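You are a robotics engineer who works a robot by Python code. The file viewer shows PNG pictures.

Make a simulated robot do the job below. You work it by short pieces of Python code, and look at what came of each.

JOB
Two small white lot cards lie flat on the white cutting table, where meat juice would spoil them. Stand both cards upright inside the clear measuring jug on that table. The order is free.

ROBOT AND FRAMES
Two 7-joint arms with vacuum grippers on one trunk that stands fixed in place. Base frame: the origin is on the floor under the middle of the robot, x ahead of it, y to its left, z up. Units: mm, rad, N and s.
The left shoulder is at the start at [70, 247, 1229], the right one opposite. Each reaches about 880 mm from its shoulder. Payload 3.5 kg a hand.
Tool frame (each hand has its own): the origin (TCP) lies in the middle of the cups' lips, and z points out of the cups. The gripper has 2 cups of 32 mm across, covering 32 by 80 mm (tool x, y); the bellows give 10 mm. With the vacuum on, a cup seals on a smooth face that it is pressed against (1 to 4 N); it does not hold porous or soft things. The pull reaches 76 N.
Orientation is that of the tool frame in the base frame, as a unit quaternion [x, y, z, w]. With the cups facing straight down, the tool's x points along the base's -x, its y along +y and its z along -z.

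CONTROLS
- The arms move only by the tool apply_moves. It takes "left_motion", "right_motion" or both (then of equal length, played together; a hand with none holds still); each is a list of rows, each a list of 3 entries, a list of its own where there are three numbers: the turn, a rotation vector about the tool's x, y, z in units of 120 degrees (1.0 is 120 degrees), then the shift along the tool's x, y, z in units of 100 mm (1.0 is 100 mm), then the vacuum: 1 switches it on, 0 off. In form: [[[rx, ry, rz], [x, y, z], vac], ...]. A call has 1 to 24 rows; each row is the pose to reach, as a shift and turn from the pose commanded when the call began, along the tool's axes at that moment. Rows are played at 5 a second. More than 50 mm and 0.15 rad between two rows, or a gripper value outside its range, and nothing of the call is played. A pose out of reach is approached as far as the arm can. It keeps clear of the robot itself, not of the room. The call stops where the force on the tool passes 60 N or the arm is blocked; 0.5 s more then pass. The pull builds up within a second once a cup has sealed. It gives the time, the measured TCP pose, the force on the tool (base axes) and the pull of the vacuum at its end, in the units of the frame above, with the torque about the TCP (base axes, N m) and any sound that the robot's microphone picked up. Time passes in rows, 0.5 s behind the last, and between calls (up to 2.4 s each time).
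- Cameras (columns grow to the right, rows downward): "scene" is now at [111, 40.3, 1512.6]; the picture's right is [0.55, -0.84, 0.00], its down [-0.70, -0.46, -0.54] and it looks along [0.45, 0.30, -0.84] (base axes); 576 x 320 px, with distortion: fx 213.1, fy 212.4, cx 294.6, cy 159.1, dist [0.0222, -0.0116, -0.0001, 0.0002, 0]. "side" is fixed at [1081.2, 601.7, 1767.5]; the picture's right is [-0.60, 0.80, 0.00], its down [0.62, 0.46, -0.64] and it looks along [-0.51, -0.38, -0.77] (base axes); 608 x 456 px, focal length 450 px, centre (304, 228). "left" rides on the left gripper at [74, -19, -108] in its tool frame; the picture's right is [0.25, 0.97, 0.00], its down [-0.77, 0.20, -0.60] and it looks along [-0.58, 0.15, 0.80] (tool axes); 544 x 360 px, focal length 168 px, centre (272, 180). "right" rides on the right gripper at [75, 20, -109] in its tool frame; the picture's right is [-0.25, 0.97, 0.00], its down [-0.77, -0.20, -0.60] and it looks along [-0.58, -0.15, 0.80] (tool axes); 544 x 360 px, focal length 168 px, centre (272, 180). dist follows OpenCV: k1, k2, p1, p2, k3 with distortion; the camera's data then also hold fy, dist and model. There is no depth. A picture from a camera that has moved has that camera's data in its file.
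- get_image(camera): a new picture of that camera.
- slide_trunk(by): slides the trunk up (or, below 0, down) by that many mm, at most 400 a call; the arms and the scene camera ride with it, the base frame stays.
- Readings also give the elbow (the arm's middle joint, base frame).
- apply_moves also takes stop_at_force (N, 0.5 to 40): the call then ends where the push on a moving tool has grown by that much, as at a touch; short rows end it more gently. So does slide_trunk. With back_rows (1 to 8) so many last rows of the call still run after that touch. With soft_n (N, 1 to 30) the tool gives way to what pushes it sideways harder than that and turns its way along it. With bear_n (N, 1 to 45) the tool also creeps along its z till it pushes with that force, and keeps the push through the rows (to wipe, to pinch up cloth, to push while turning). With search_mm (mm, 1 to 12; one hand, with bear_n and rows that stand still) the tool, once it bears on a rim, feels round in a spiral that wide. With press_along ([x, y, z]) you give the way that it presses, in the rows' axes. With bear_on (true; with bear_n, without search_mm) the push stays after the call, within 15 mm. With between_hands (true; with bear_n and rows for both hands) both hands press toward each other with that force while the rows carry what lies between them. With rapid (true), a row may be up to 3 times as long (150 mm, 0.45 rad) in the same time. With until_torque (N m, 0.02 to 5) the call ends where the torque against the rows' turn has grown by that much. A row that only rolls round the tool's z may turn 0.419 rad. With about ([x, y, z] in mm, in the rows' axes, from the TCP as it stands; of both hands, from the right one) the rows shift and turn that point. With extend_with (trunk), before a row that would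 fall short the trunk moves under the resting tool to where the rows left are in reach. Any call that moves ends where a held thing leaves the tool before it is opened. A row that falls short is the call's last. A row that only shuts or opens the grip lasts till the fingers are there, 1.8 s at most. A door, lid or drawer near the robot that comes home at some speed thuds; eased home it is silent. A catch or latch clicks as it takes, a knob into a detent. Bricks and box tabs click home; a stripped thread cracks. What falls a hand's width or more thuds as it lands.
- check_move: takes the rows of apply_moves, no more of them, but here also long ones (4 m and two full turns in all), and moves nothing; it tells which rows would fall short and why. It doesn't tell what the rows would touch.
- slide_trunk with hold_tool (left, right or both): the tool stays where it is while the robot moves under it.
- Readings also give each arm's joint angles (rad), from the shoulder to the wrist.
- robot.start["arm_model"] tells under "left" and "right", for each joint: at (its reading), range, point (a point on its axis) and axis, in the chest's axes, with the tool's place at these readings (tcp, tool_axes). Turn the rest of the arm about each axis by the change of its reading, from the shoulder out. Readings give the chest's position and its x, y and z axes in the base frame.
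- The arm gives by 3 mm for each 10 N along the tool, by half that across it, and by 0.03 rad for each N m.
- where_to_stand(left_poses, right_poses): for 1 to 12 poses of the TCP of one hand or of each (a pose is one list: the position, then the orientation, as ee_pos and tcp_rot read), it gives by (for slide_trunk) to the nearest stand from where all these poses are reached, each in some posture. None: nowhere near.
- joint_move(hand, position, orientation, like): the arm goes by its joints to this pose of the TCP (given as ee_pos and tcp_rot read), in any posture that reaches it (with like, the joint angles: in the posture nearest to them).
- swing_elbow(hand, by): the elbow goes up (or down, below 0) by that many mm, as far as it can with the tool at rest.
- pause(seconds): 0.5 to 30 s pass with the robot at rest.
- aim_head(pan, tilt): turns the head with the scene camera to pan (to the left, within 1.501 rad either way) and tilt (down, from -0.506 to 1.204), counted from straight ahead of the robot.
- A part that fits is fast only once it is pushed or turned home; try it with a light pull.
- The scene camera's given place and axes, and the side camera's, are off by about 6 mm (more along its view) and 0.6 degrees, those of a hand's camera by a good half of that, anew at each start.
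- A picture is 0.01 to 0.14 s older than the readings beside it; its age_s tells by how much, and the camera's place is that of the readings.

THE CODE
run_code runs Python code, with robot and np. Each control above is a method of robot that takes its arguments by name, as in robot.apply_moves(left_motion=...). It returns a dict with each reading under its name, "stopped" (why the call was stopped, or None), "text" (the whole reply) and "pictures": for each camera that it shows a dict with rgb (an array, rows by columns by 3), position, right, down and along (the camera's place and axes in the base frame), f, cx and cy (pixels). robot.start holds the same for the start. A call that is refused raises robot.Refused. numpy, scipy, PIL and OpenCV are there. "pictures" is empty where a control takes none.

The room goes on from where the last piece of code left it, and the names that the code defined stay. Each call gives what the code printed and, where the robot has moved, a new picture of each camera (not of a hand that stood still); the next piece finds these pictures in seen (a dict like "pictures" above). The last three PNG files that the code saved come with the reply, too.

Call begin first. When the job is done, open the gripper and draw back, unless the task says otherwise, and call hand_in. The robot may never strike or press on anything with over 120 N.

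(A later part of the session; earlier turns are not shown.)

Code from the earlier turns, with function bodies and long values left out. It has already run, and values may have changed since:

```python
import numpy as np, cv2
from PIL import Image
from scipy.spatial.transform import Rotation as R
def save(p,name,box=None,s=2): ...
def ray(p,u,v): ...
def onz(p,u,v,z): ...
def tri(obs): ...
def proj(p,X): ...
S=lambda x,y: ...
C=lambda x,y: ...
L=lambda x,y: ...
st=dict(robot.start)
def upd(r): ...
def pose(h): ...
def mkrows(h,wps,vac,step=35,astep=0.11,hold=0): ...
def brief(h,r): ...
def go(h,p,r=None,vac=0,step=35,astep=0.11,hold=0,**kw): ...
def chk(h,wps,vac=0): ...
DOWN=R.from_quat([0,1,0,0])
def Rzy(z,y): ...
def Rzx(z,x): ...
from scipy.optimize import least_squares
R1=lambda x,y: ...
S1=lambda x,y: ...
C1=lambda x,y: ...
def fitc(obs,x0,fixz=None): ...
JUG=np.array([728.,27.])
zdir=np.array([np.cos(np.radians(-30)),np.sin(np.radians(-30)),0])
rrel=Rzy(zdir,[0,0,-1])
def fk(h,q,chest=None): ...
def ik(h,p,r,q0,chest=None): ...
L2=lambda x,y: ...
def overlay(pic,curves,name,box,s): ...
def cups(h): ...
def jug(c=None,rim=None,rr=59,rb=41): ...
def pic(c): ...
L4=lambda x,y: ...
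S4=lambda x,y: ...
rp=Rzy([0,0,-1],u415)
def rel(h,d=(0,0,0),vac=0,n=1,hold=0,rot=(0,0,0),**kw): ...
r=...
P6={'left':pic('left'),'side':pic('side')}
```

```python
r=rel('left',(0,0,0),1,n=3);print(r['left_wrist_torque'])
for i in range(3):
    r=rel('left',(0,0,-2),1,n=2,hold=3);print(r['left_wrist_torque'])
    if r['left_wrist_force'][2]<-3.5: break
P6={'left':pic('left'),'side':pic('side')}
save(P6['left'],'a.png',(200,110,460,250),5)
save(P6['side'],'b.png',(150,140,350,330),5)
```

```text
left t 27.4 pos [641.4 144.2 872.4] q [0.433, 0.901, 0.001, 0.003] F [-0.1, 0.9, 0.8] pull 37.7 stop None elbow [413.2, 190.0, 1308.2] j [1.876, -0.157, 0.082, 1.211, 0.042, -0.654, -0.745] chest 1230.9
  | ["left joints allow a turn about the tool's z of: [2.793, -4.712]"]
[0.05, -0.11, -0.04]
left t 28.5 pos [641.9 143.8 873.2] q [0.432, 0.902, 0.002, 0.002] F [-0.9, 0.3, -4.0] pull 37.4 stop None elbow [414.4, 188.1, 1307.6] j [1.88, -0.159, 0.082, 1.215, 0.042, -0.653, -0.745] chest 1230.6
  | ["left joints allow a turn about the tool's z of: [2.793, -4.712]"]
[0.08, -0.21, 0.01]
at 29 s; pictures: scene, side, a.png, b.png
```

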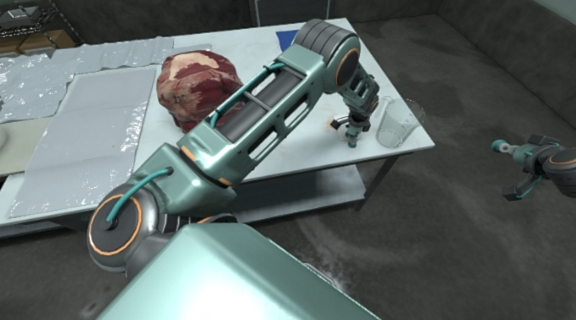

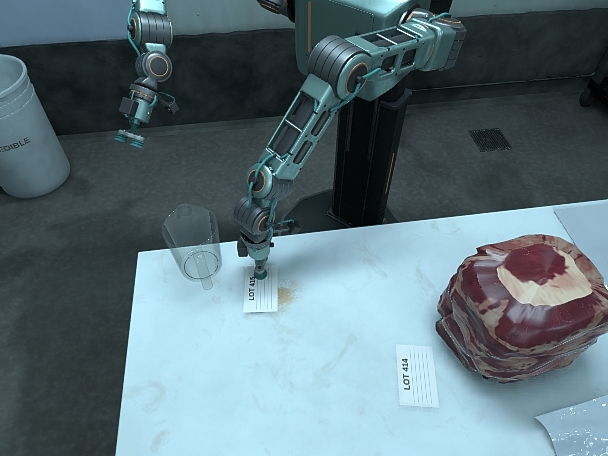

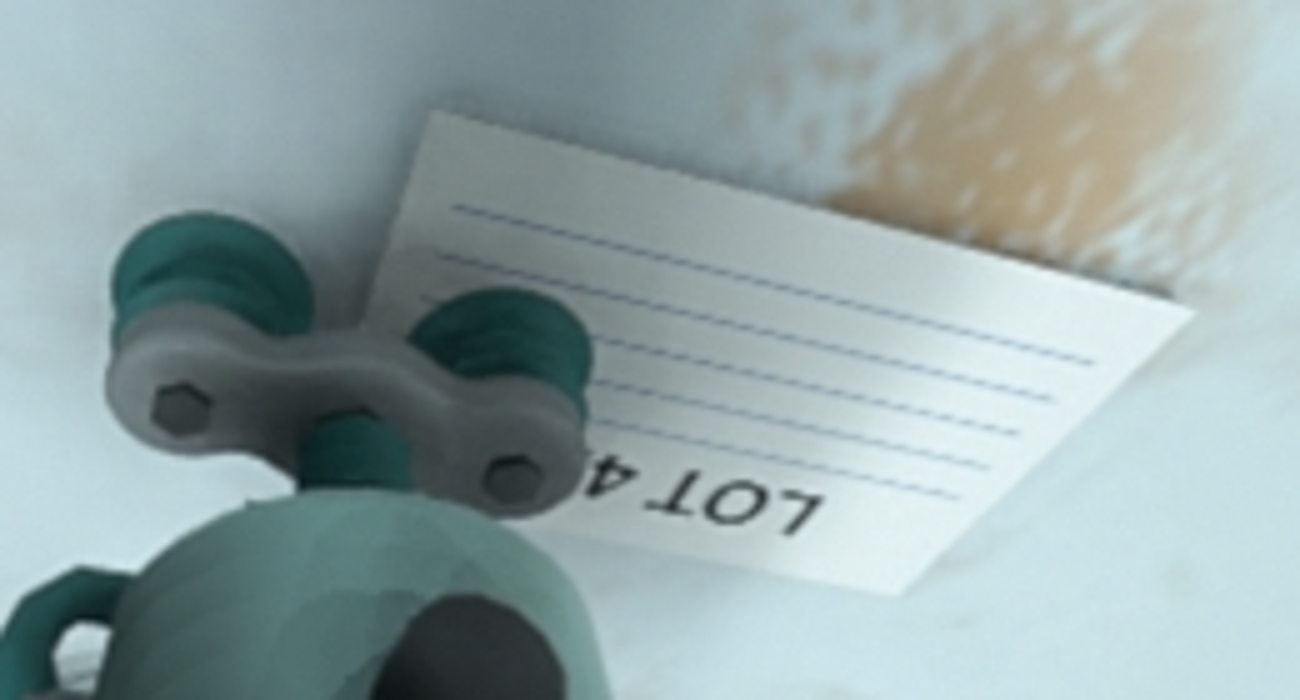

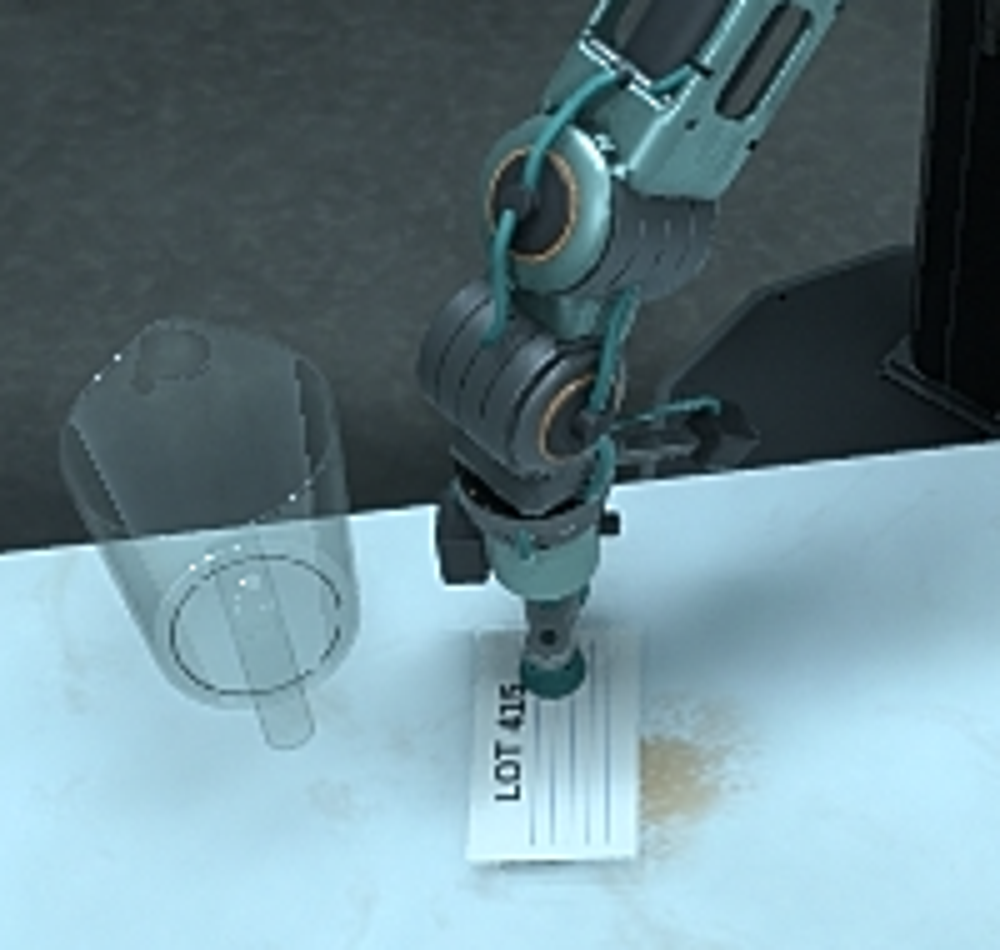

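```python
rel('left',(0,0,2),1,n=2,hold=1)
rel('left',(0,0,0),0,n=6)
r=rel('left',(0,0,-14),0,n=7,stop_at_force=4)
if not r['stopped']:
    rel('left',(0,1,0),0,n=3,rot=(np.radians(4),0,0),hold=1)
P6={'left':pic('left'),'side':pic('side')}
save(P6['left'],'a.png',(200,110,460,250),5)
```

```text
left t 29.2 pos [641.9 143.8 873.4] q [0.432, 0.902, 0.002, 0.003] F [-1.4, 0.0, 2.3] pull 37.5 stop None elbow [414.7, 185.4, 1309.0] j [1.876, -0.157, 0.08, 1.211, 0.04, -0.654, -0.745] chest 1230.3
  | ["left joints allow a turn about the tool's z of: [2.793, -4.712]"]
left t 31.0 pos [641.9 143.7 873.1] q [0.433, 0.901, -0.001, 0.001] F [-0.5, 0.3, 3.0] pull 0.1 stop None elbow [415.5, 189.2, 1307.7] j [1.874, -0.154, 0.082, 1.206, 0.038, -0.663, -0.747] chest 1230.2
  | ["left joints allow a turn about the tool's z of: [2.793, -4.712]"]
left t 32.8 pos [642.2 144.4 886.7] q [0.433, 0.901, 0.0, 0.0] F [0.2, -0.6, 0.5] pull 0.1 stop None elbow [414.3, 189.5, 1316.8] j [1.908, -0.152, 0.086, 1.227, 0.035, -0.675, -0.745] chest 1230.5
  | ["left joints allow a turn about the tool's z of: [2.793, -4.712]"]
left t 34.0 pos [643.7 145.9 887.1] q [0.432, 0.901, -0.031, -0.012] F [-0.3, -0.1, -0.2] pull 0.0 stop None elbow [414.4, 200.6, 1309.1] j [1.885, -0.12, 0.098, 1.178, 0.007, -0.747, -0.756] chest 1230.5
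  | ["left joints allow a turn about the tool's z of: [3.142, -4.887]"]
at 34 s; pictures: scene, left, side, a.png
```

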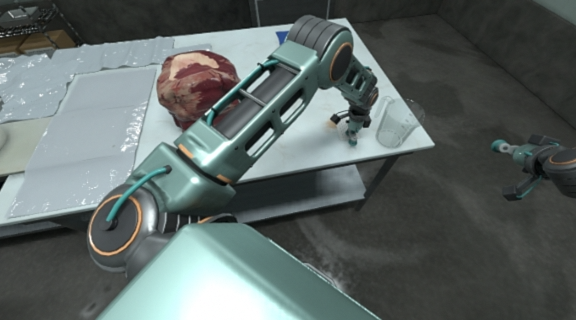

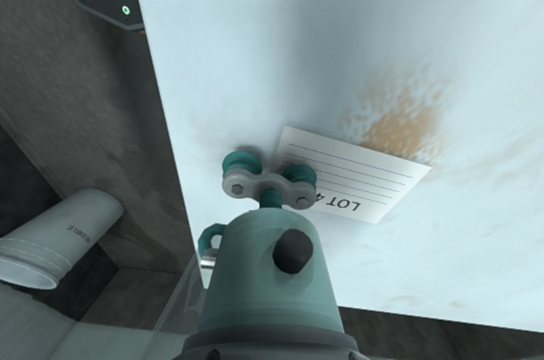

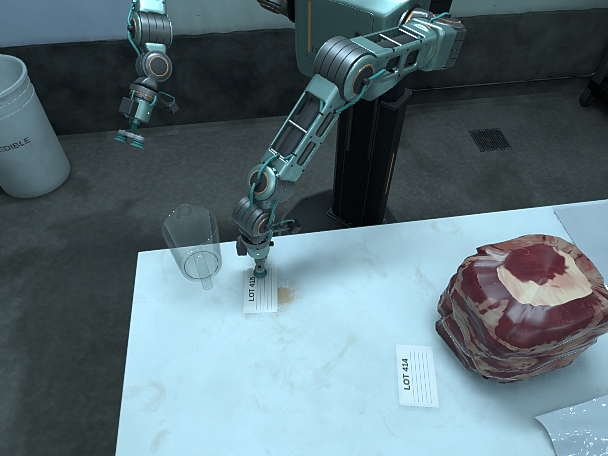

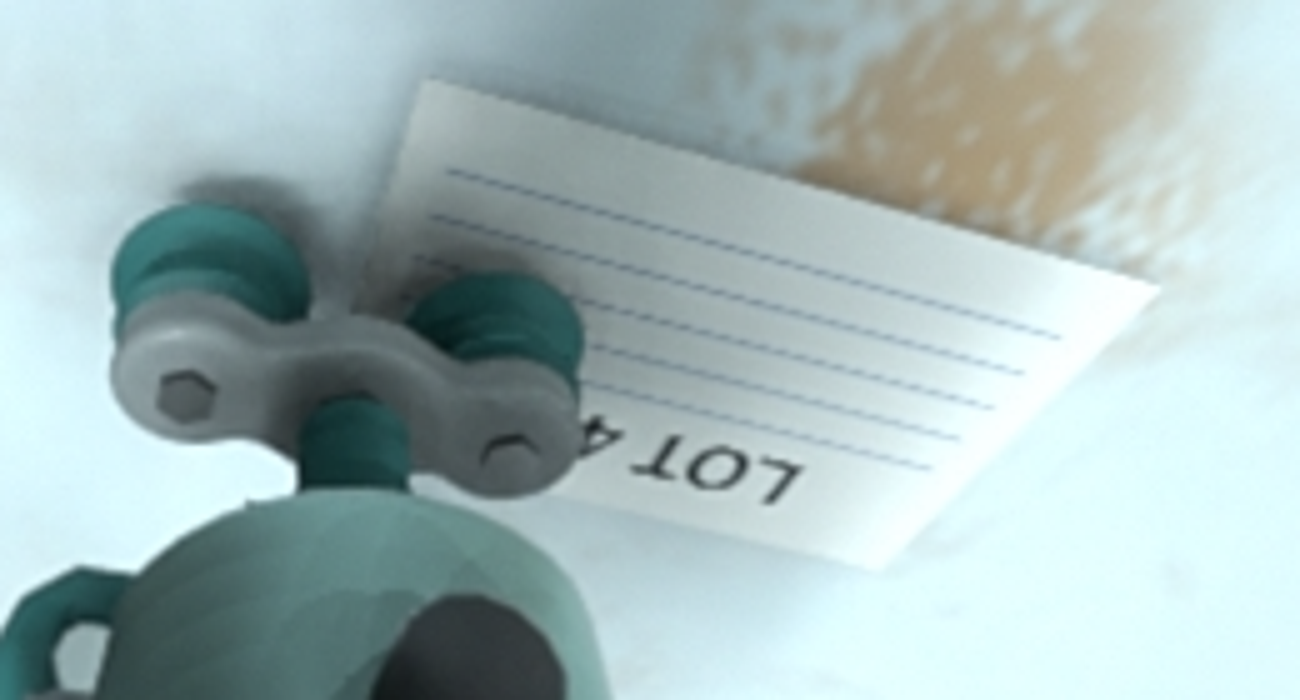

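```python
rel('left',(0,0,8),0,n=2)
rel('left',(0,0,12),0,n=12,stop_at_force=2.2)
r=rel('left',(0,0,0),0,n=3);print(r['left_wrist_torque'])
r=rel('left',(0,0,0),1,n=7);print(r['left_wrist_torque'])
a=pic('left');save(a,'a.png',(200,110,460,250),5)
r=rel('left',(0,0,-20),1,n=10,stop_at_force=4)
P6={'left':pic('left'),'side':pic('side')}
save(P6['left'],'b.png',(200,110,460,250),5)
```

```text
left t 34.8 pos [643.1 145.6 878.3] q [0.432, 0.901, -0.031, -0.012] F [-0.1, 0.2, -0.1] pull 0.0 stop None elbow [416.4, 200.2, 1305.1] j [1.866, -0.122, 0.096, 1.166, 0.009, -0.74, -0.754] chest 1230.5
  | ["left joints allow a turn about the tool's z of: [3.142, -4.887]"]
left t 36.7 pos [641.9 143.1 874.6] q [0.432, 0.901, -0.033, -0.014] F [-0.2, -0.1, 1.5] pull 0.0 stop stopped in row 7 (left hand): the force on the tool changed by as much as was asked; the commanded pose now lies on the row's line, as far along as the tool got elbow [420.2, 198.6, 1301.3] j [1.854, -0.122, 0.096, 1.157, 0.007, -0.742, -0.754] chest 1230.5
  | ["left joints allow a turn about the tool's z of: [3.142, -4.887]", "stopped in row 7 (left hand): the force on the tool changed by as much as was asked; the commanded pose now lies on the row's line, as far along as the tool got"]
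left t 37.4 pos [641.9 143.1 874.6] q [0.432, 0.901, -0.033, -0.014] F [-0.9, 0.7, 2.3] pull 0.0 stop None elbow [420.2, 198.6, 1301.3] j [1.854, -0.122, 0.096, 1.157, 0.007, -0.742, -0.754] chest 1230.5
  | ["left joints allow a turn about the tool's z of: [3.142, -4.887]"]
[-0.01, -0.01, 0.03]
left t 39.4 pos [643.8 143.6 873.2] q [0.433, 0.901, -0.029, -0.012] F [-0.7, 1.0, 1.0] pull 38.0 stop None elbow [418.9, 198.4, 1298.9] j [1.855, -0.126, 0.094, 1.159, 0.009, -0.735, -0.754] chest 1230.5
  | ["left joints allow a turn about the tool's z of: [3.142, -4.887]"]
[0.11, -0.17, 0.01]
left t 40.5 pos [643.9 143.7 873.5] q [0.432, 0.901, -0.028, -0.012] F [-0.5, -0.2, -0.8] pull 38.1 stop stopped in row 3 (left hand): the force on the tool changed by as much as was asked; the commanded pose now lies on the row's line, as far along as the tool got elbow [420.2, 198.9, 1299.3] j [1.857, -0.127, 0.093, 1.161, 0.01, -0.733, -0.754] chest 1230.6
  | ["left joints allow a turn about the tool's z of: [3.142, -4.887]", "stopped in row 3 (left hand): the force on the tool changed by as much as was asked; the commanded pose now lies on the row's line, as far along as the tool got"]
at 40 s; pictures: scene, left, side, a.png, b.png
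```

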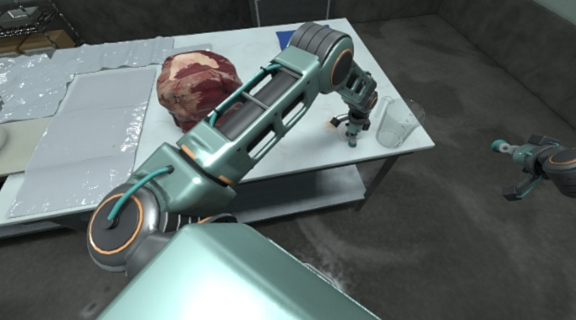

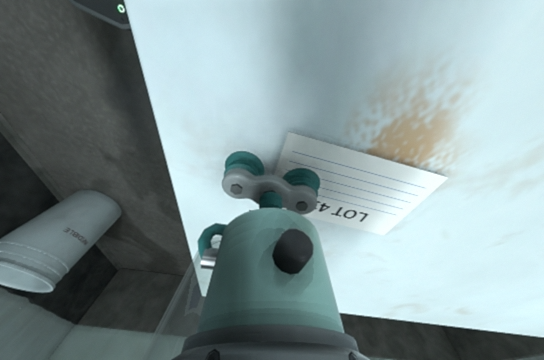

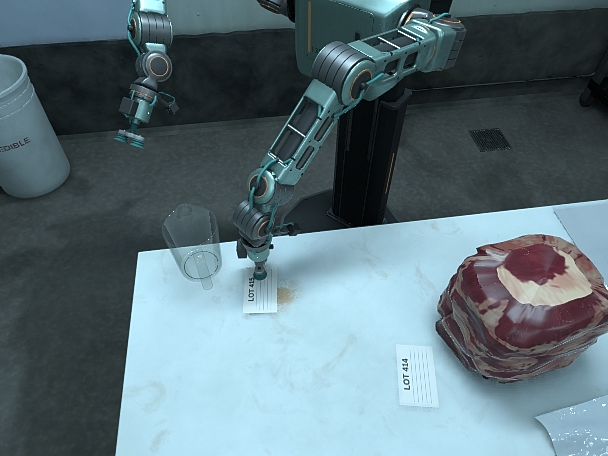

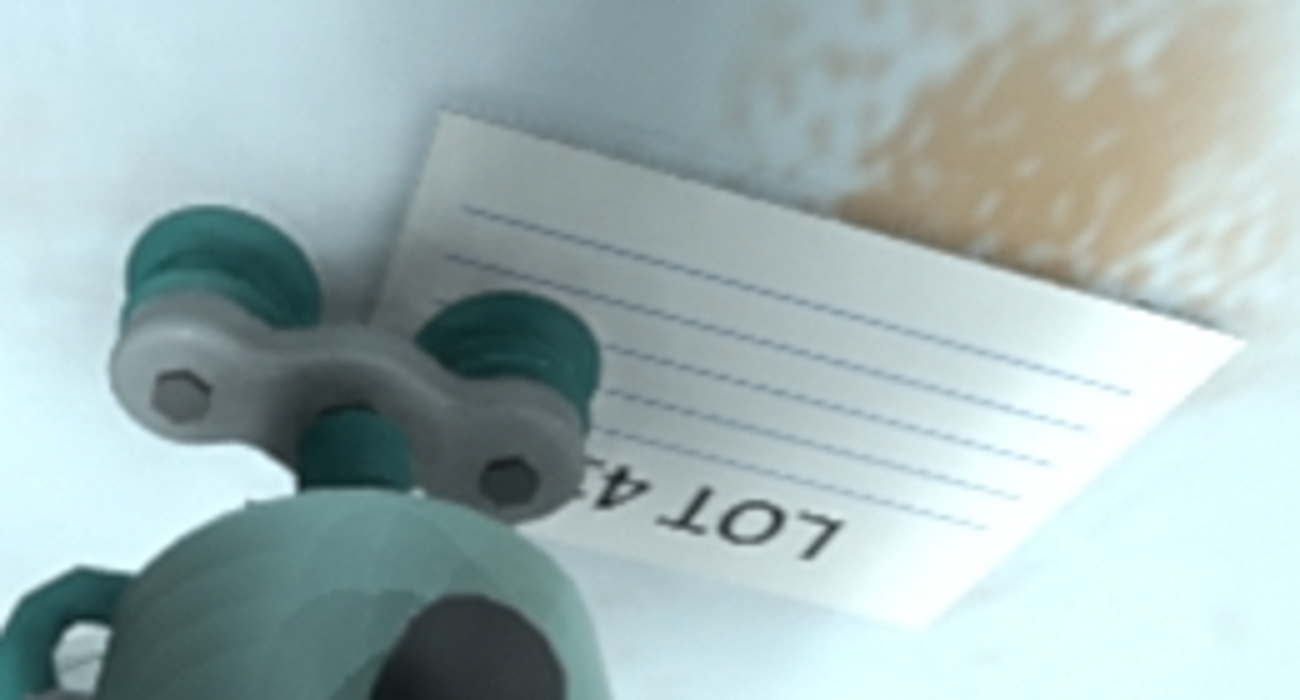

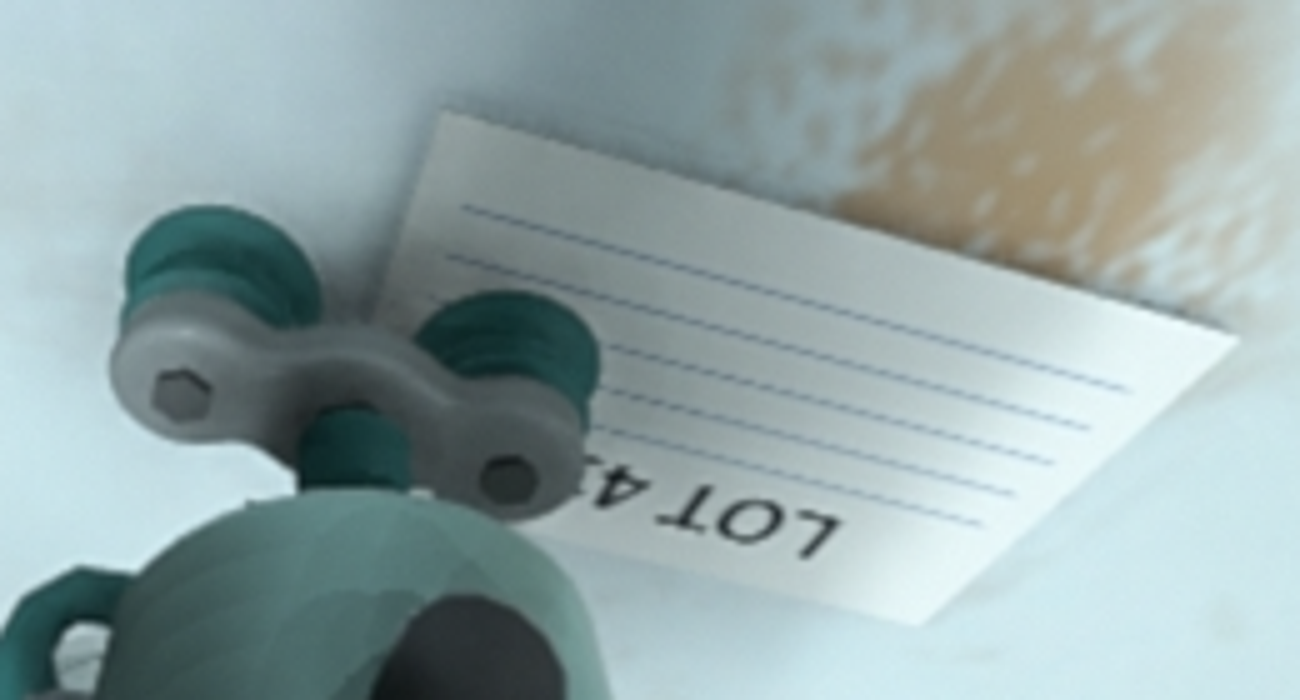

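```python
rel('left',(0,0,0),0,n=6)
r=rel('left',(0,0,-14),0,n=7,stop_at_force=4)
assert not r['stopped']
rel('left',(0,18,0),0,n=4,rot=(np.radians(-4),0,0),hold=1)
rel('left',(0,0,8),0,n=2)
rel('left',(0,0,14),0,n=12,stop_at_force=3)
r=rel('left',(0,0,0),0,n=3);print(r['left_wrist_torque'])
r=rel('left',(0,0,0),1,n=7);print(r['left_wrist_torque'])
a=pic('left');save(a,'a.png',(200,110,460,250),5)
r=rel('left',(0,0,-20),1,n=10,stop_at_force=5)
P6={'left':pic('left'),'side':pic('side')}
save(P6['left'],'b.png',(200,110,460,250),5)
```

```text
left t 42.4 pos [640.7 145.2 875. ] q [0.433, 0.901, -0.031, -0.014] F [0.5, -0.7, 2.0] pull 0.0 stop None elbow [419.0, 198.3, 1301.2] j [1.855, -0.122, 0.094, 1.157, 0.007, -0.742, -0.756] chest 1230.5
  | ["left joints allow a turn about the tool's z of: [3.142, -4.887]"]
left t 44.3 pos [642.7 144.4 889. ] q [0.433, 0.901, -0.032, -0.015] F [-0.1, 0.4, 0.4] pull 0.1 stop None elbow [414.3, 201.7, 1311.1] j [1.887, -0.12, 0.098, 1.176, 0.003, -0.754, -0.752] chest 1230.5
  | ["left joints allow a turn about the tool's z of: [3.142, -4.887]"]
left t 45.8 pos [656.1 155.3 886.8] q [0.434, 0.901, -0.003, -0.003] F [0.2, 0.5, 0.6] pull 0.0 stop None elbow [419.1, 198.0, 1306.1] j [1.874, -0.138, 0.065, 1.148, 0.023, -0.73, -0.761] chest 1230.5
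  | ["left joints allow a turn about the tool's z of: [2.967, -4.887]"]
left t 46.6 pos [657.7 156.3 880.9] q [0.434, 0.901, -0.003, -0.003] F [0.9, 0.2, 0.1] pull 0.0 stop None elbow [416.9, 195.8, 1302.3] j [1.857, -0.138, 0.061, 1.134, 0.023, -0.726, -0.763] chest 1230.5
  | ["left joints allow a turn about the tool's z of: [3.142, -4.887]"]
left t 48.8 pos [657.3 155.4 872. ] q [0.434, 0.901, -0.003, -0.001] F [0.2, 0.4, 2.7] pull 0.2 stop stopped in row 9 (left hand): the force on the tool changed by as much as was asked; the commanded pose now lies on the row's line, as far along as the tool got elbow [416.9, 196.4, 1292.9] j [1.841, -0.138, 0.059, 1.124, 0.023, -0.719, -0.761] chest 1230.5
  | ["left joints allow a turn about the tool's z of: [3.142, -4.887]", "stopped in row 9 (left hand): the force on the tool changed by as much as was asked; the commanded pose now lies on the row's line, as far along as the tool got"]
left t 49.8 pos [657.3 155.3 872. ] q [0.434, 0.901, -0.003, -0.001] F [0.0, 0.6, 2.8] pull 0.0 stop None elbow [416.9, 196.4, 1292.9] j [1.841, -0.138, 0.059, 1.124, 0.023, -0.719, -0.761] chest 1230.5
  | ["left joints allow a turn about the tool's z of: [3.142, -4.887]"]
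[0.02, 0.0, 0.03]
left t 51.5 pos [657.6 155.2 872.1] q [0.433, 0.901, 0.0, 0.0] F [0.2, 0.5, 1.2] pull 5.6 stop None elbow [421.5, 196.9, 1296.3] j [1.845, -0.141, 0.058, 1.131, 0.024, -0.709, -0.761] chest 1230.5
  | ["left joints allow a turn about the tool's z of: [3.142, -4.887]"]
[0.05, -0.06, 0.01]
left t 53.8 pos [657.3 155.6 891.8] q [0.432, 0.902, 0.0, 0.001] F [0.2, -0.4, 0.1] pull 5.4 stop None elbow [413.4, 195.2, 1314.7] j [1.892, -0.14, 0.063, 1.164, 0.021, -0.721, -0.757] chest 1230.5
  | ["left joints allow a turn about the tool's z of: [2.967, -4.887]"]
at 54 s; pictures: scene, left, side, a.png, b.png
```

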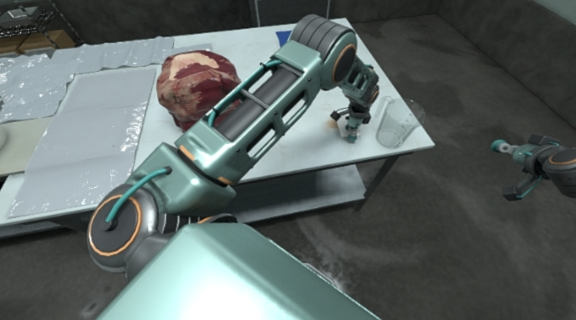

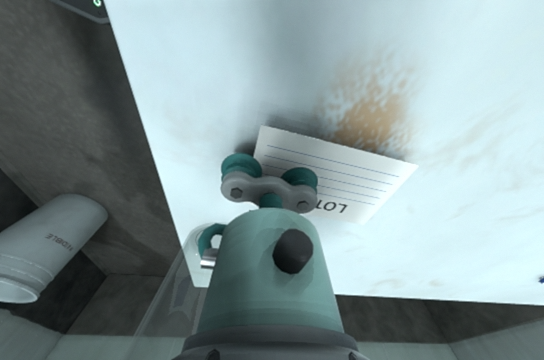

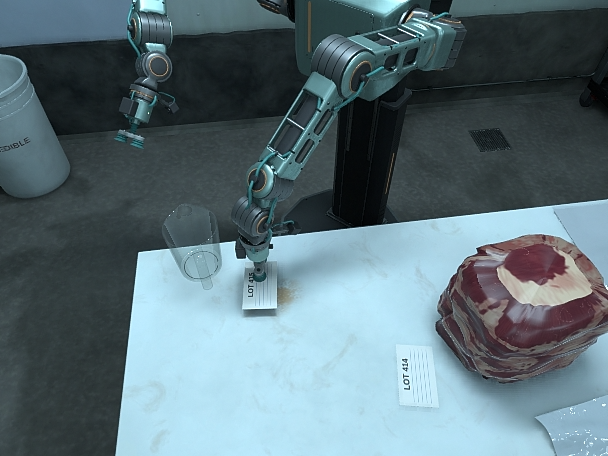

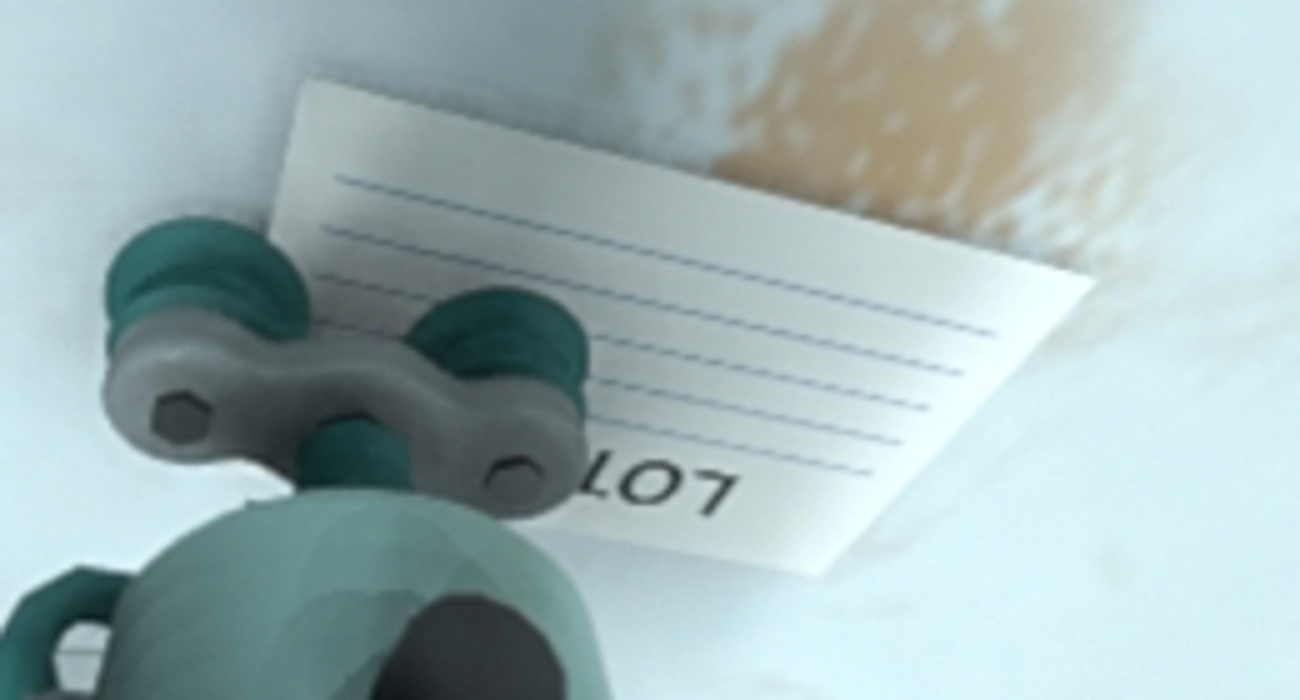

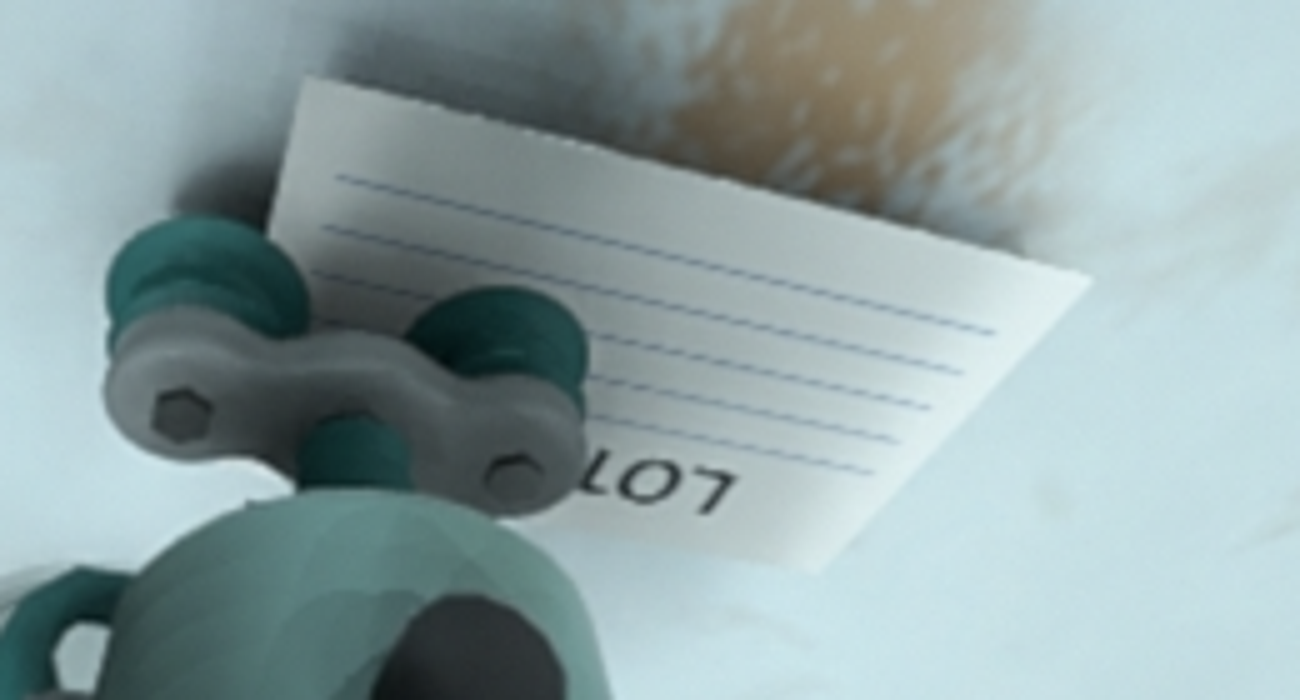

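```python
def cardtool(h,pic_,uvs,z=-3):
    p,r=pose(h);out=[]
    for u,v in uvs:
        o,d=ray(pic_,u,v);o=r.inv().apply(o-p);d=r.inv().apply(d);out.append(o+d*(z-o[2])/d[2])
    return np.array(out)
print(cardtool('left',P6['left'],[(200+x/5,110+y/5) for x,y in[(305,75),(1094,277),(820,573)]],0))
go('left',[630,150,1000],rp,vac=1,step=15)
go('left',[590,150,1170],rp,vac=1,step=20)
chk('left',[([620,110,1180],rrel),(np.r_[JUG,1180],rrel),(np.r_[JUG,1035],rrel)],1)
# right camera pose
CR=R.from_quat(st['right_tcp_rot']);pr=seen['right']
camR=CR.inv().as_matrix()@np.c_[pr['right'],pr['down'],pr['along']];camP=np.array([75,20,-109.])
def look(cam,target,uv):
    cam=np.array(cam,float);d=np.array(target)-cam;d/=np.linalg.norm(d)
    w=camR@np.array([(uv[0]-272)/168.4,(uv[1]-180)/168.4,1]);w/=np.linalg.norm(w)
    mk=lambda x:R.from_euler('z',x[0])*R.from_euler('y',-x[1])*DOWN
    s=least_squares(lambda x:mk(x).apply(w)-d,[0.3,0.6]);r=mk(s.x);print(np.degrees(s.x))
    return cam-r.apply(camP),r
pv,rv=look([570,-185,1050],[715,35,990],(415,150));print(pv)
chk('right',[(pv,rv)])
```

```text
[[ 36.43 -15.78   0.  ]
 [ 36.22 106.36   0.  ]
 [-36.33 106.16   0.  ]]
left t 55.9 pos [ 629.   151.4 1002.3] q [0.434, 0.901, 0.0, 0.0] F [0.0, -0.7, 0.6] pull 5.3 stop None elbow [375.8, 194.4, 1409.9] j [2.182, -0.134, 0.101, 1.398, 0.005, -0.778, -0.731] chest 1230.5
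  | ["left joints allow a turn about the tool's z of: [2.094, -4.538]"]
left t 58.1 pos [ 591.   151.1 1170. ] q [0.434, 0.901, -0.001, 0.0] F [0.1, -0.3, 0.1] pull 4.9 stop None elbow [296.2, 205.9, 1506.5] j [2.545, -0.106, 0.143, 1.511, -0.017, -1.025, -0.703] chest 1230.5
  | ["left joints allow a turn about the tool's z of: [1.745, -4.538]"]
every row is in reach
[23.85 38.65]
[ 693.92 -152.07 1011.72]
every row is in reach
at 58 s; pictures: scene, left, side
```

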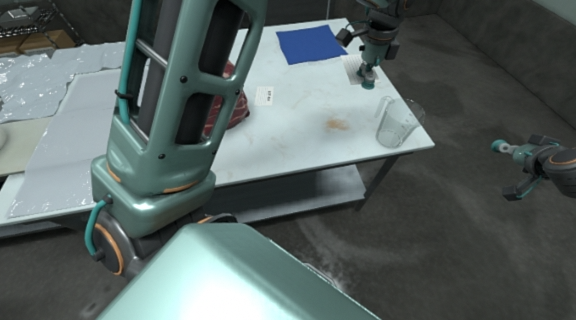

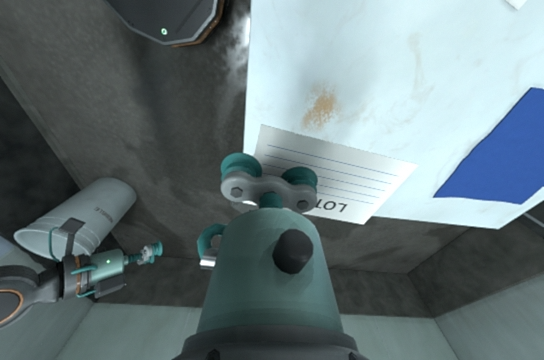

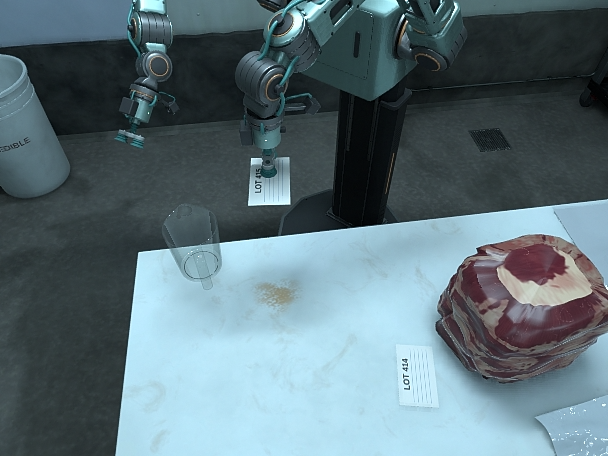

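```python
pv,rv=look([555,-210,1050],[715,35,990],(410,150));print(pv)
go('right',pv,rv,vac=0,step=25)
go('left',[670,70,1180],rrel,vac=1,step=15,astep=0.08)
```

```text
[25.26 40.58]
[ 679.17 -173.53 1016.  ]
right t 59.5 pos [ 679.5 -172.7 1016.2] q [-0.202, 0.916, 0.074, 0.338] F [-0.3, -0.1, 0.4] pull 0.1 stop None elbow [365.9, -380.2, 1373.9] j [2.1, 0.442, 0.611, 1.695, 0.309, 0.113, -0.761] chest 1230.5
  | ["right joints allow a turn about the tool's z of: [4.189, -2.793]"]
left t 64.7 pos [ 654.7   85.8 1177.1] q [-0.199, 0.761, -0.537, 0.306] F [0.7, 0.5, 0.0] pull 5.2 stop None elbow [333.0, 437.6, 1379.1] j [2.175, 0.613, 0.665, 1.881, -0.295, 0.244, 0.133] chest 1230.3
  | ["left joints allow a turn about the tool's z of: [3.665, -3.142]"]
left t 66.4 pos [ 670.3   68.8 1181.2] q [-0.356, 0.611, -0.611, 0.356] F [0.4, 0.4, 0.1] pull 6.5 stop None elbow [368.2, 417.4, 1336.6] j [1.979, 0.56, 0.789, 1.916, -0.494, 0.74, 0.201] chest 1230.3
  | ["left joints allow a turn about the tool's z of: [3.665, -3.665]"]
at 66 s; pictures: scene, right, left, side
```

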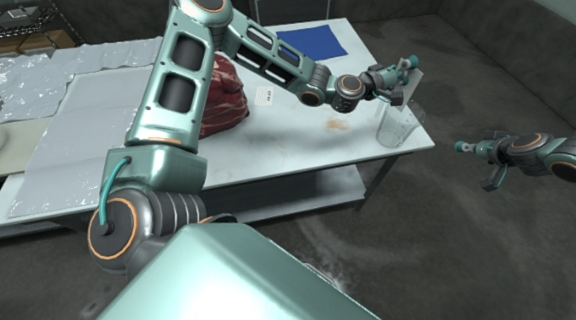

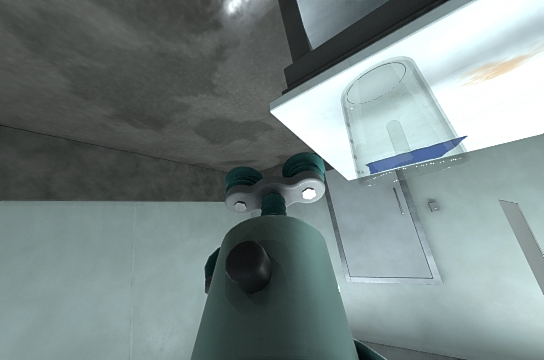

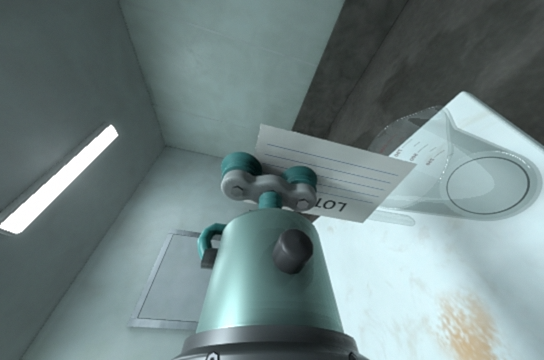

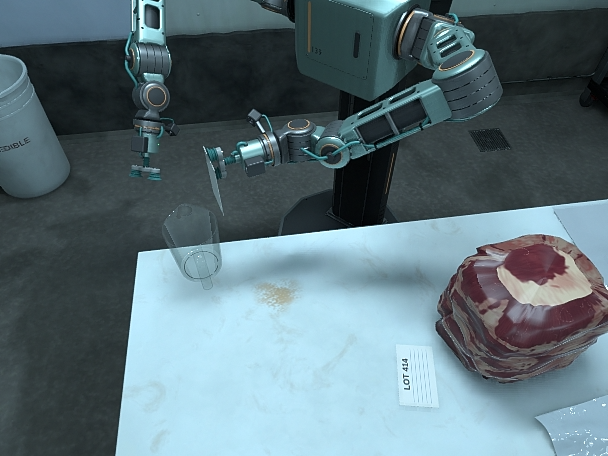

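```python
P7=dict(seen)
overlay(P7['left'],jug(),'a.png',(350,70,544,250),6)
go('left',np.r_[JUG,1155],rrel,vac=1,step=12,hold=2)
P8={c:pic(c) for c in('left','right','side')}
overlay(P8['right'],jug()+cups('left'),'b.png',(320,40,544,300),5)
overlay(P8['side'],jug()+cups('left'),'c.png',(130,100,330,300),6)
```

```text
left t 68.3 pos [ 728.1   27.4 1153.8] q [-0.352, 0.613, -0.613, 0.353] F [-0.1, -1.3, 0.6] pull 5.7 stop None elbow [400.2, 362.0, 1309.1] j [1.869, 0.394, 0.829, 1.635, -0.447, 0.665, 0.3] chest 1230.3
  | ["left joints allow a turn about the tool's z of: [2.793, -3.84]"]
at 68 s; pictures: scene, left, side, a.png, b.png, c.png
```

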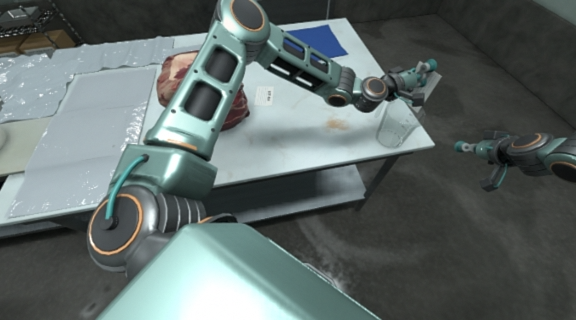

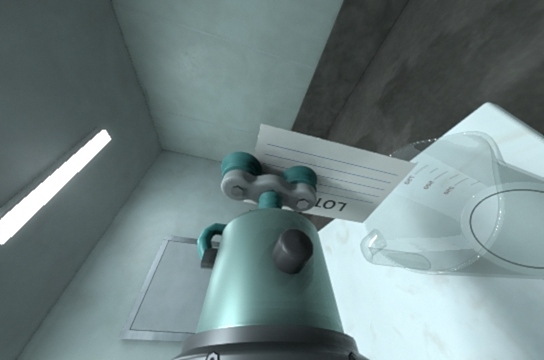

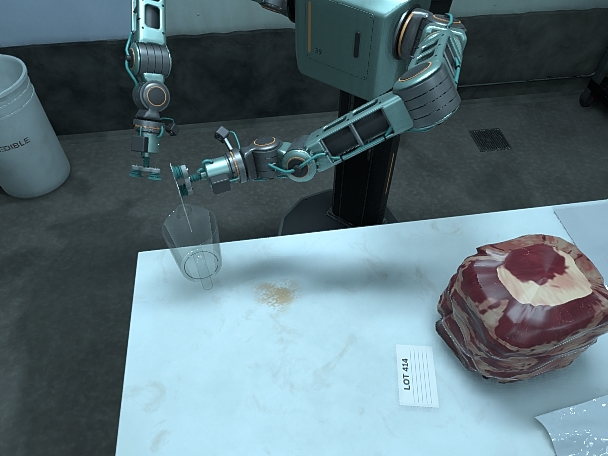

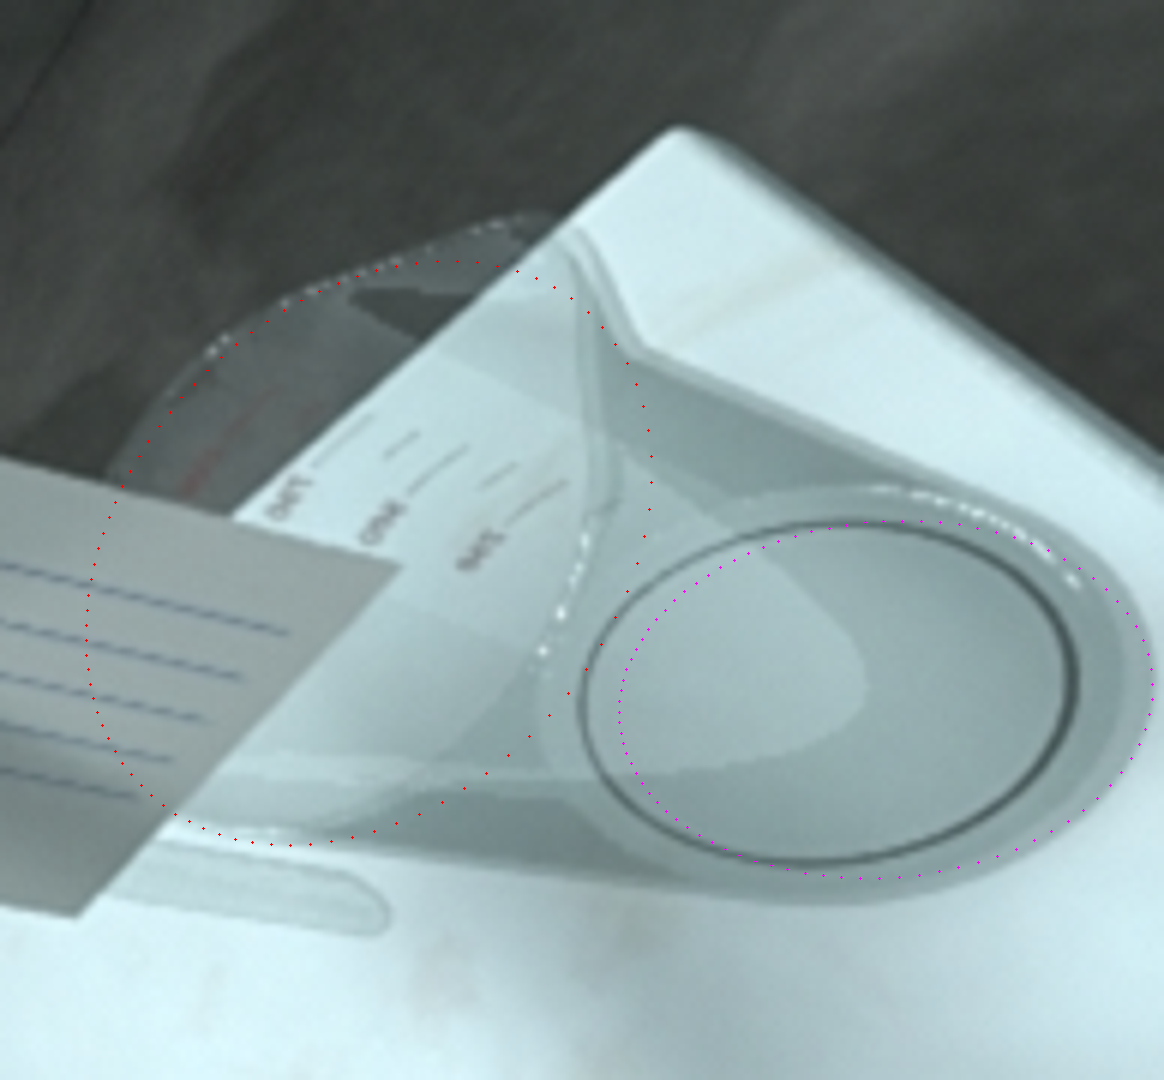

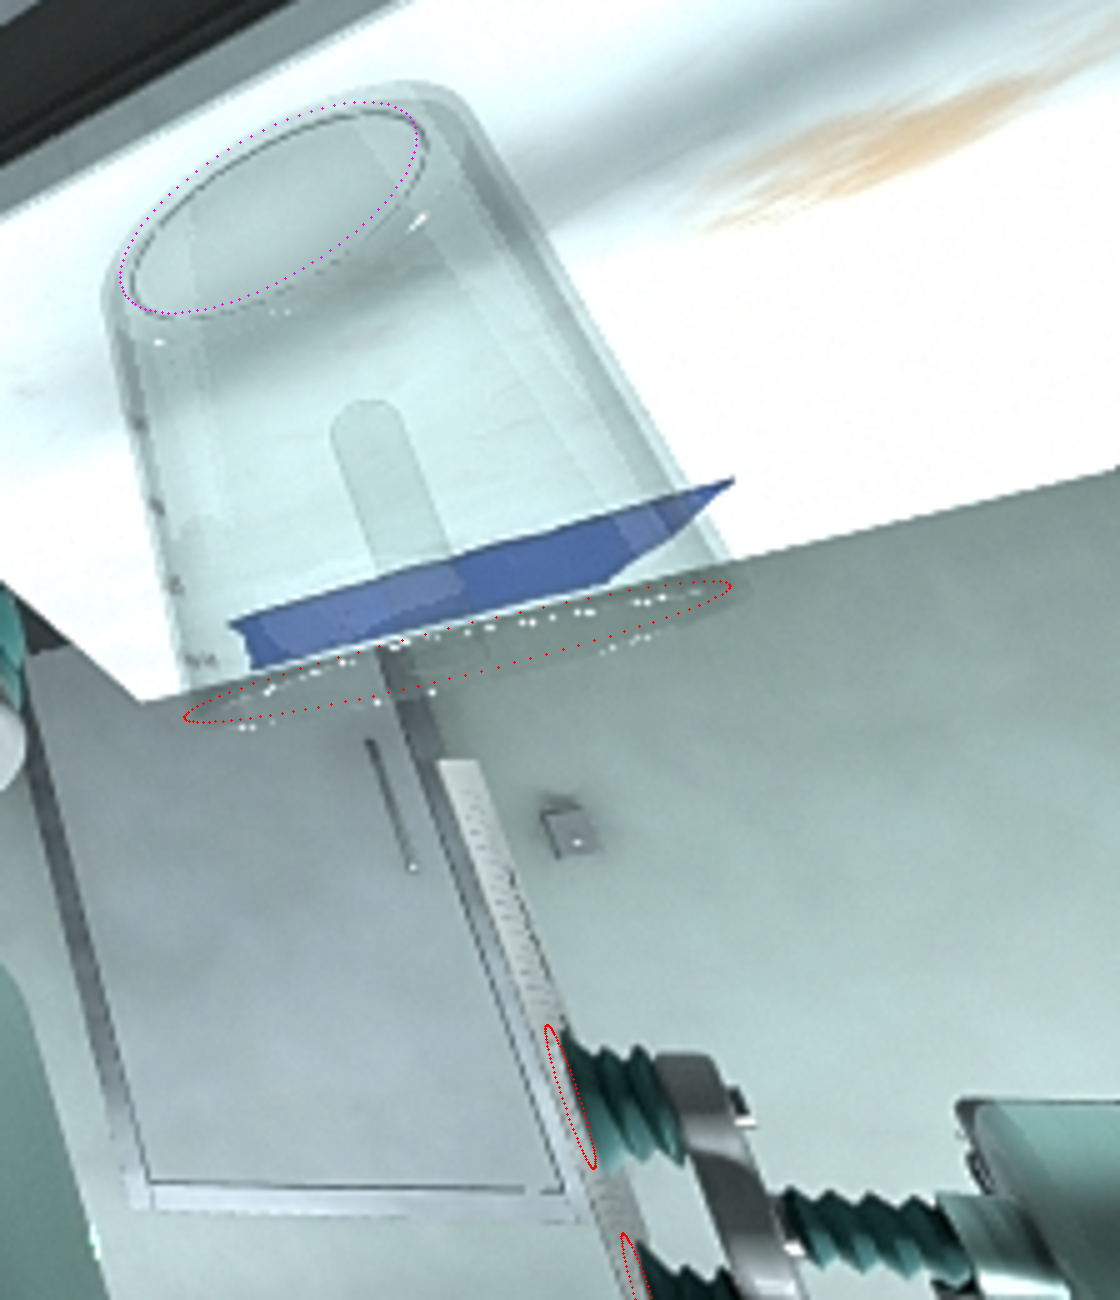

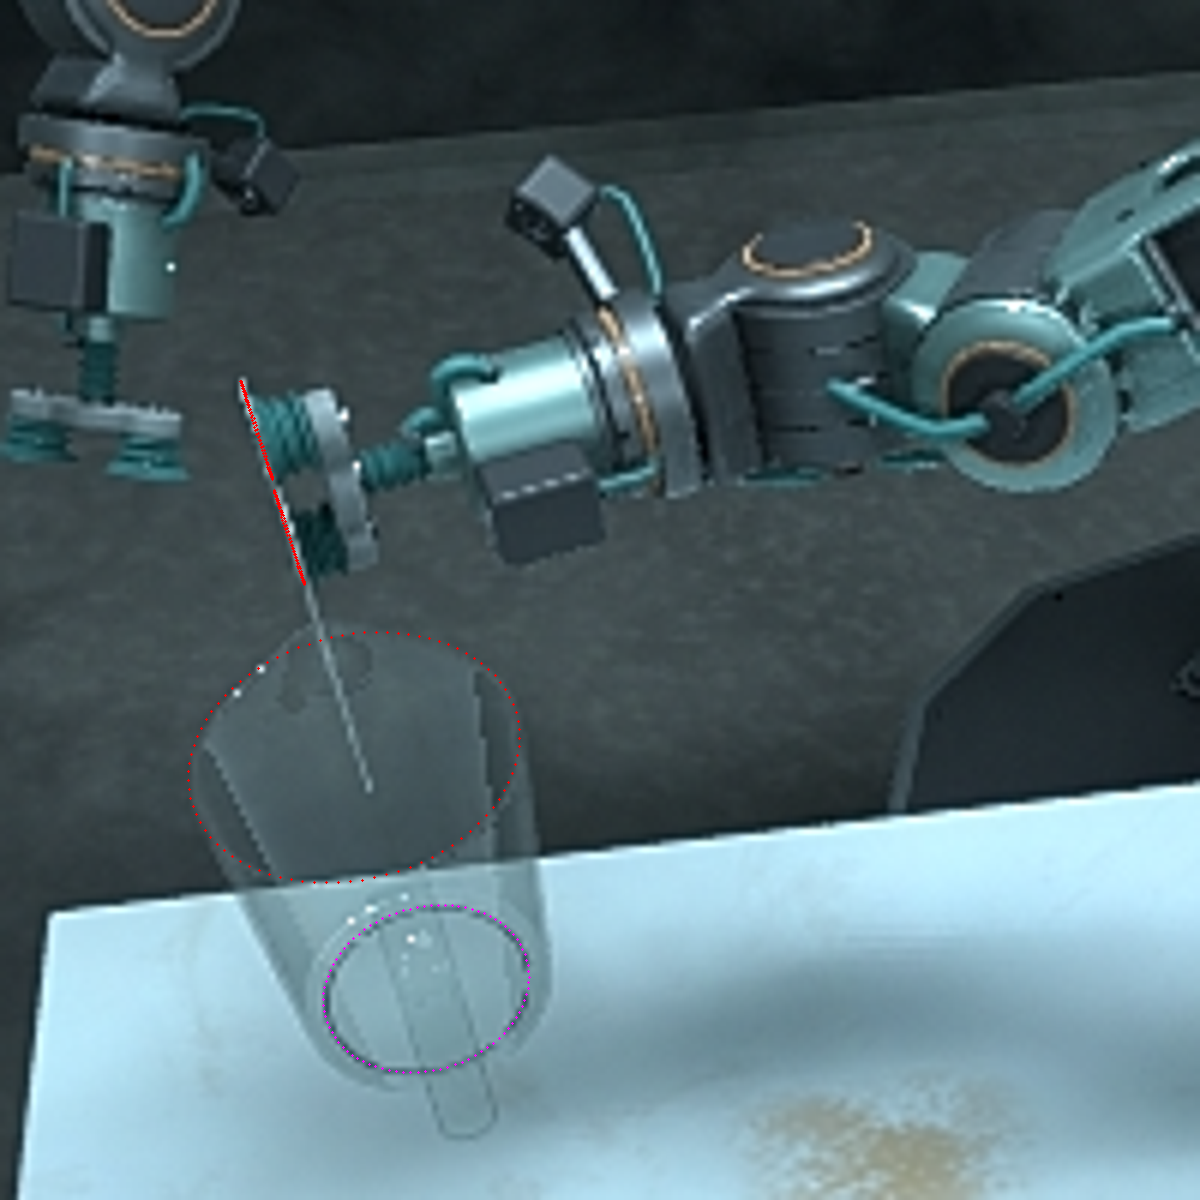

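```python
def prof(pic_,uvs,h='left'):
    p,r=pose(h);n=r.apply([1,0,0]);out=[]
    for u,v in uvs:
        o,d=ray(pic_,u,v);X=o+d*((p-o)@n)/(d@n);out.append(np.r_[(X[:2]-JUG)@zdir[:2],X[2],r.inv().apply(X-p)[1:]])
    return np.array(out)
names=['lip','plate','nut','stalk0','stalk1','body','rimnear','rimfar','cardbot','basefar','basenear']
uv=[(563,1030),(712,1058),(748,1105),(790,1190),(940,1195),(960,1102),(748,590),(183,718),(460,762),(133,295),(428,140)]
for n,v in zip(names,prof(P8['right'],[(320+x/5,40+y/5) for x,y in uv])): print(n,v)
```

```text
lip [  -3.14 1114.75   39.05   -3.05]
plate [ -26.82 1121.06   32.72  -26.73]
nut [ -29.49 1130.92   22.86  -29.39]
stalk0 [ -30.66 1148.1     5.68  -30.55]
stalk1 [ -50.97 1146.83    6.93  -50.86]
body [ -58.68 1129.02   24.74  -58.58]
rimnear [ -61.63 1020.44  133.32  -61.61]
rimfar [  62.41 1016.86  136.98   62.42]
cardbot [  -1.93 1046.47  107.33   -1.89]
basefar [ 39.74 870.39 283.43  39.66]
basenear [-42.49 877.41 276.36 -42.57]
at 68 s; pictures: none, as the robot has not moved
```

```python
def rtilt(a,up=False):
    a=np.radians(a);z=zdir*np.cos(a)+np.array([0,0,-np.sin(a)])
    return Rzy(z,[0,0,1] if up else [0,0,-1])
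def at(off,z): return np.r_[JUG+off*zdir[:2],z]
r12=rtilt(12)
go('left',at(26,1150),r12,vac=1,step=10,astep=0.05)
go('left',at(28,1052),r12,vac=1,step=8,hold=2,stop_at_force=2.5)
P8={c:pic(c) for c in('left','right','side')}
def saverot(p,name,box,s):
    im=Image.fromarray(np.asarray(p['rgb']).astype(np.uint8)).crop(box);im.resize((im.width*s,im.height*s),Image.BICUBIC).save(name)
save(P8['right'],'a.png',(320,40,544,260),5)
save(P8['left'],'b.png',(180,40,544,320),3)
save(P8['side'],'c.png',(130,130,330,300),6)
```

```text
left t 69.7 pos [ 749.7   15.5 1148.9] q [-0.39, 0.673, -0.544, 0.315] F [0.0, 0.2, -0.2] pull 5.3 stop None elbow [400.7, 343.7, 1332.9] j [1.927, 0.344, 0.913, 1.546, -0.044, 0.517, 0.55] chest 1230.3
  | ["left joints allow a turn about the tool's z of: [2.793, -3.665]"]
left t 74.2 pos [ 752.    11.2 1051.8] q [-0.389, 0.673, -0.545, 0.315] F [-0.2, 0.4, 0.2] pull 5.6 stop None elbow [418.5, 326.0, 1272.7] j [1.751, 0.284, 0.822, 1.449, -0.25, 0.562, 0.449] chest 1230.3
  | ["left joints allow a turn about the tool's z of: [2.618, -3.84]"]
at 74 s; pictures: scene, left, side, a.png, b.png, c.png
```

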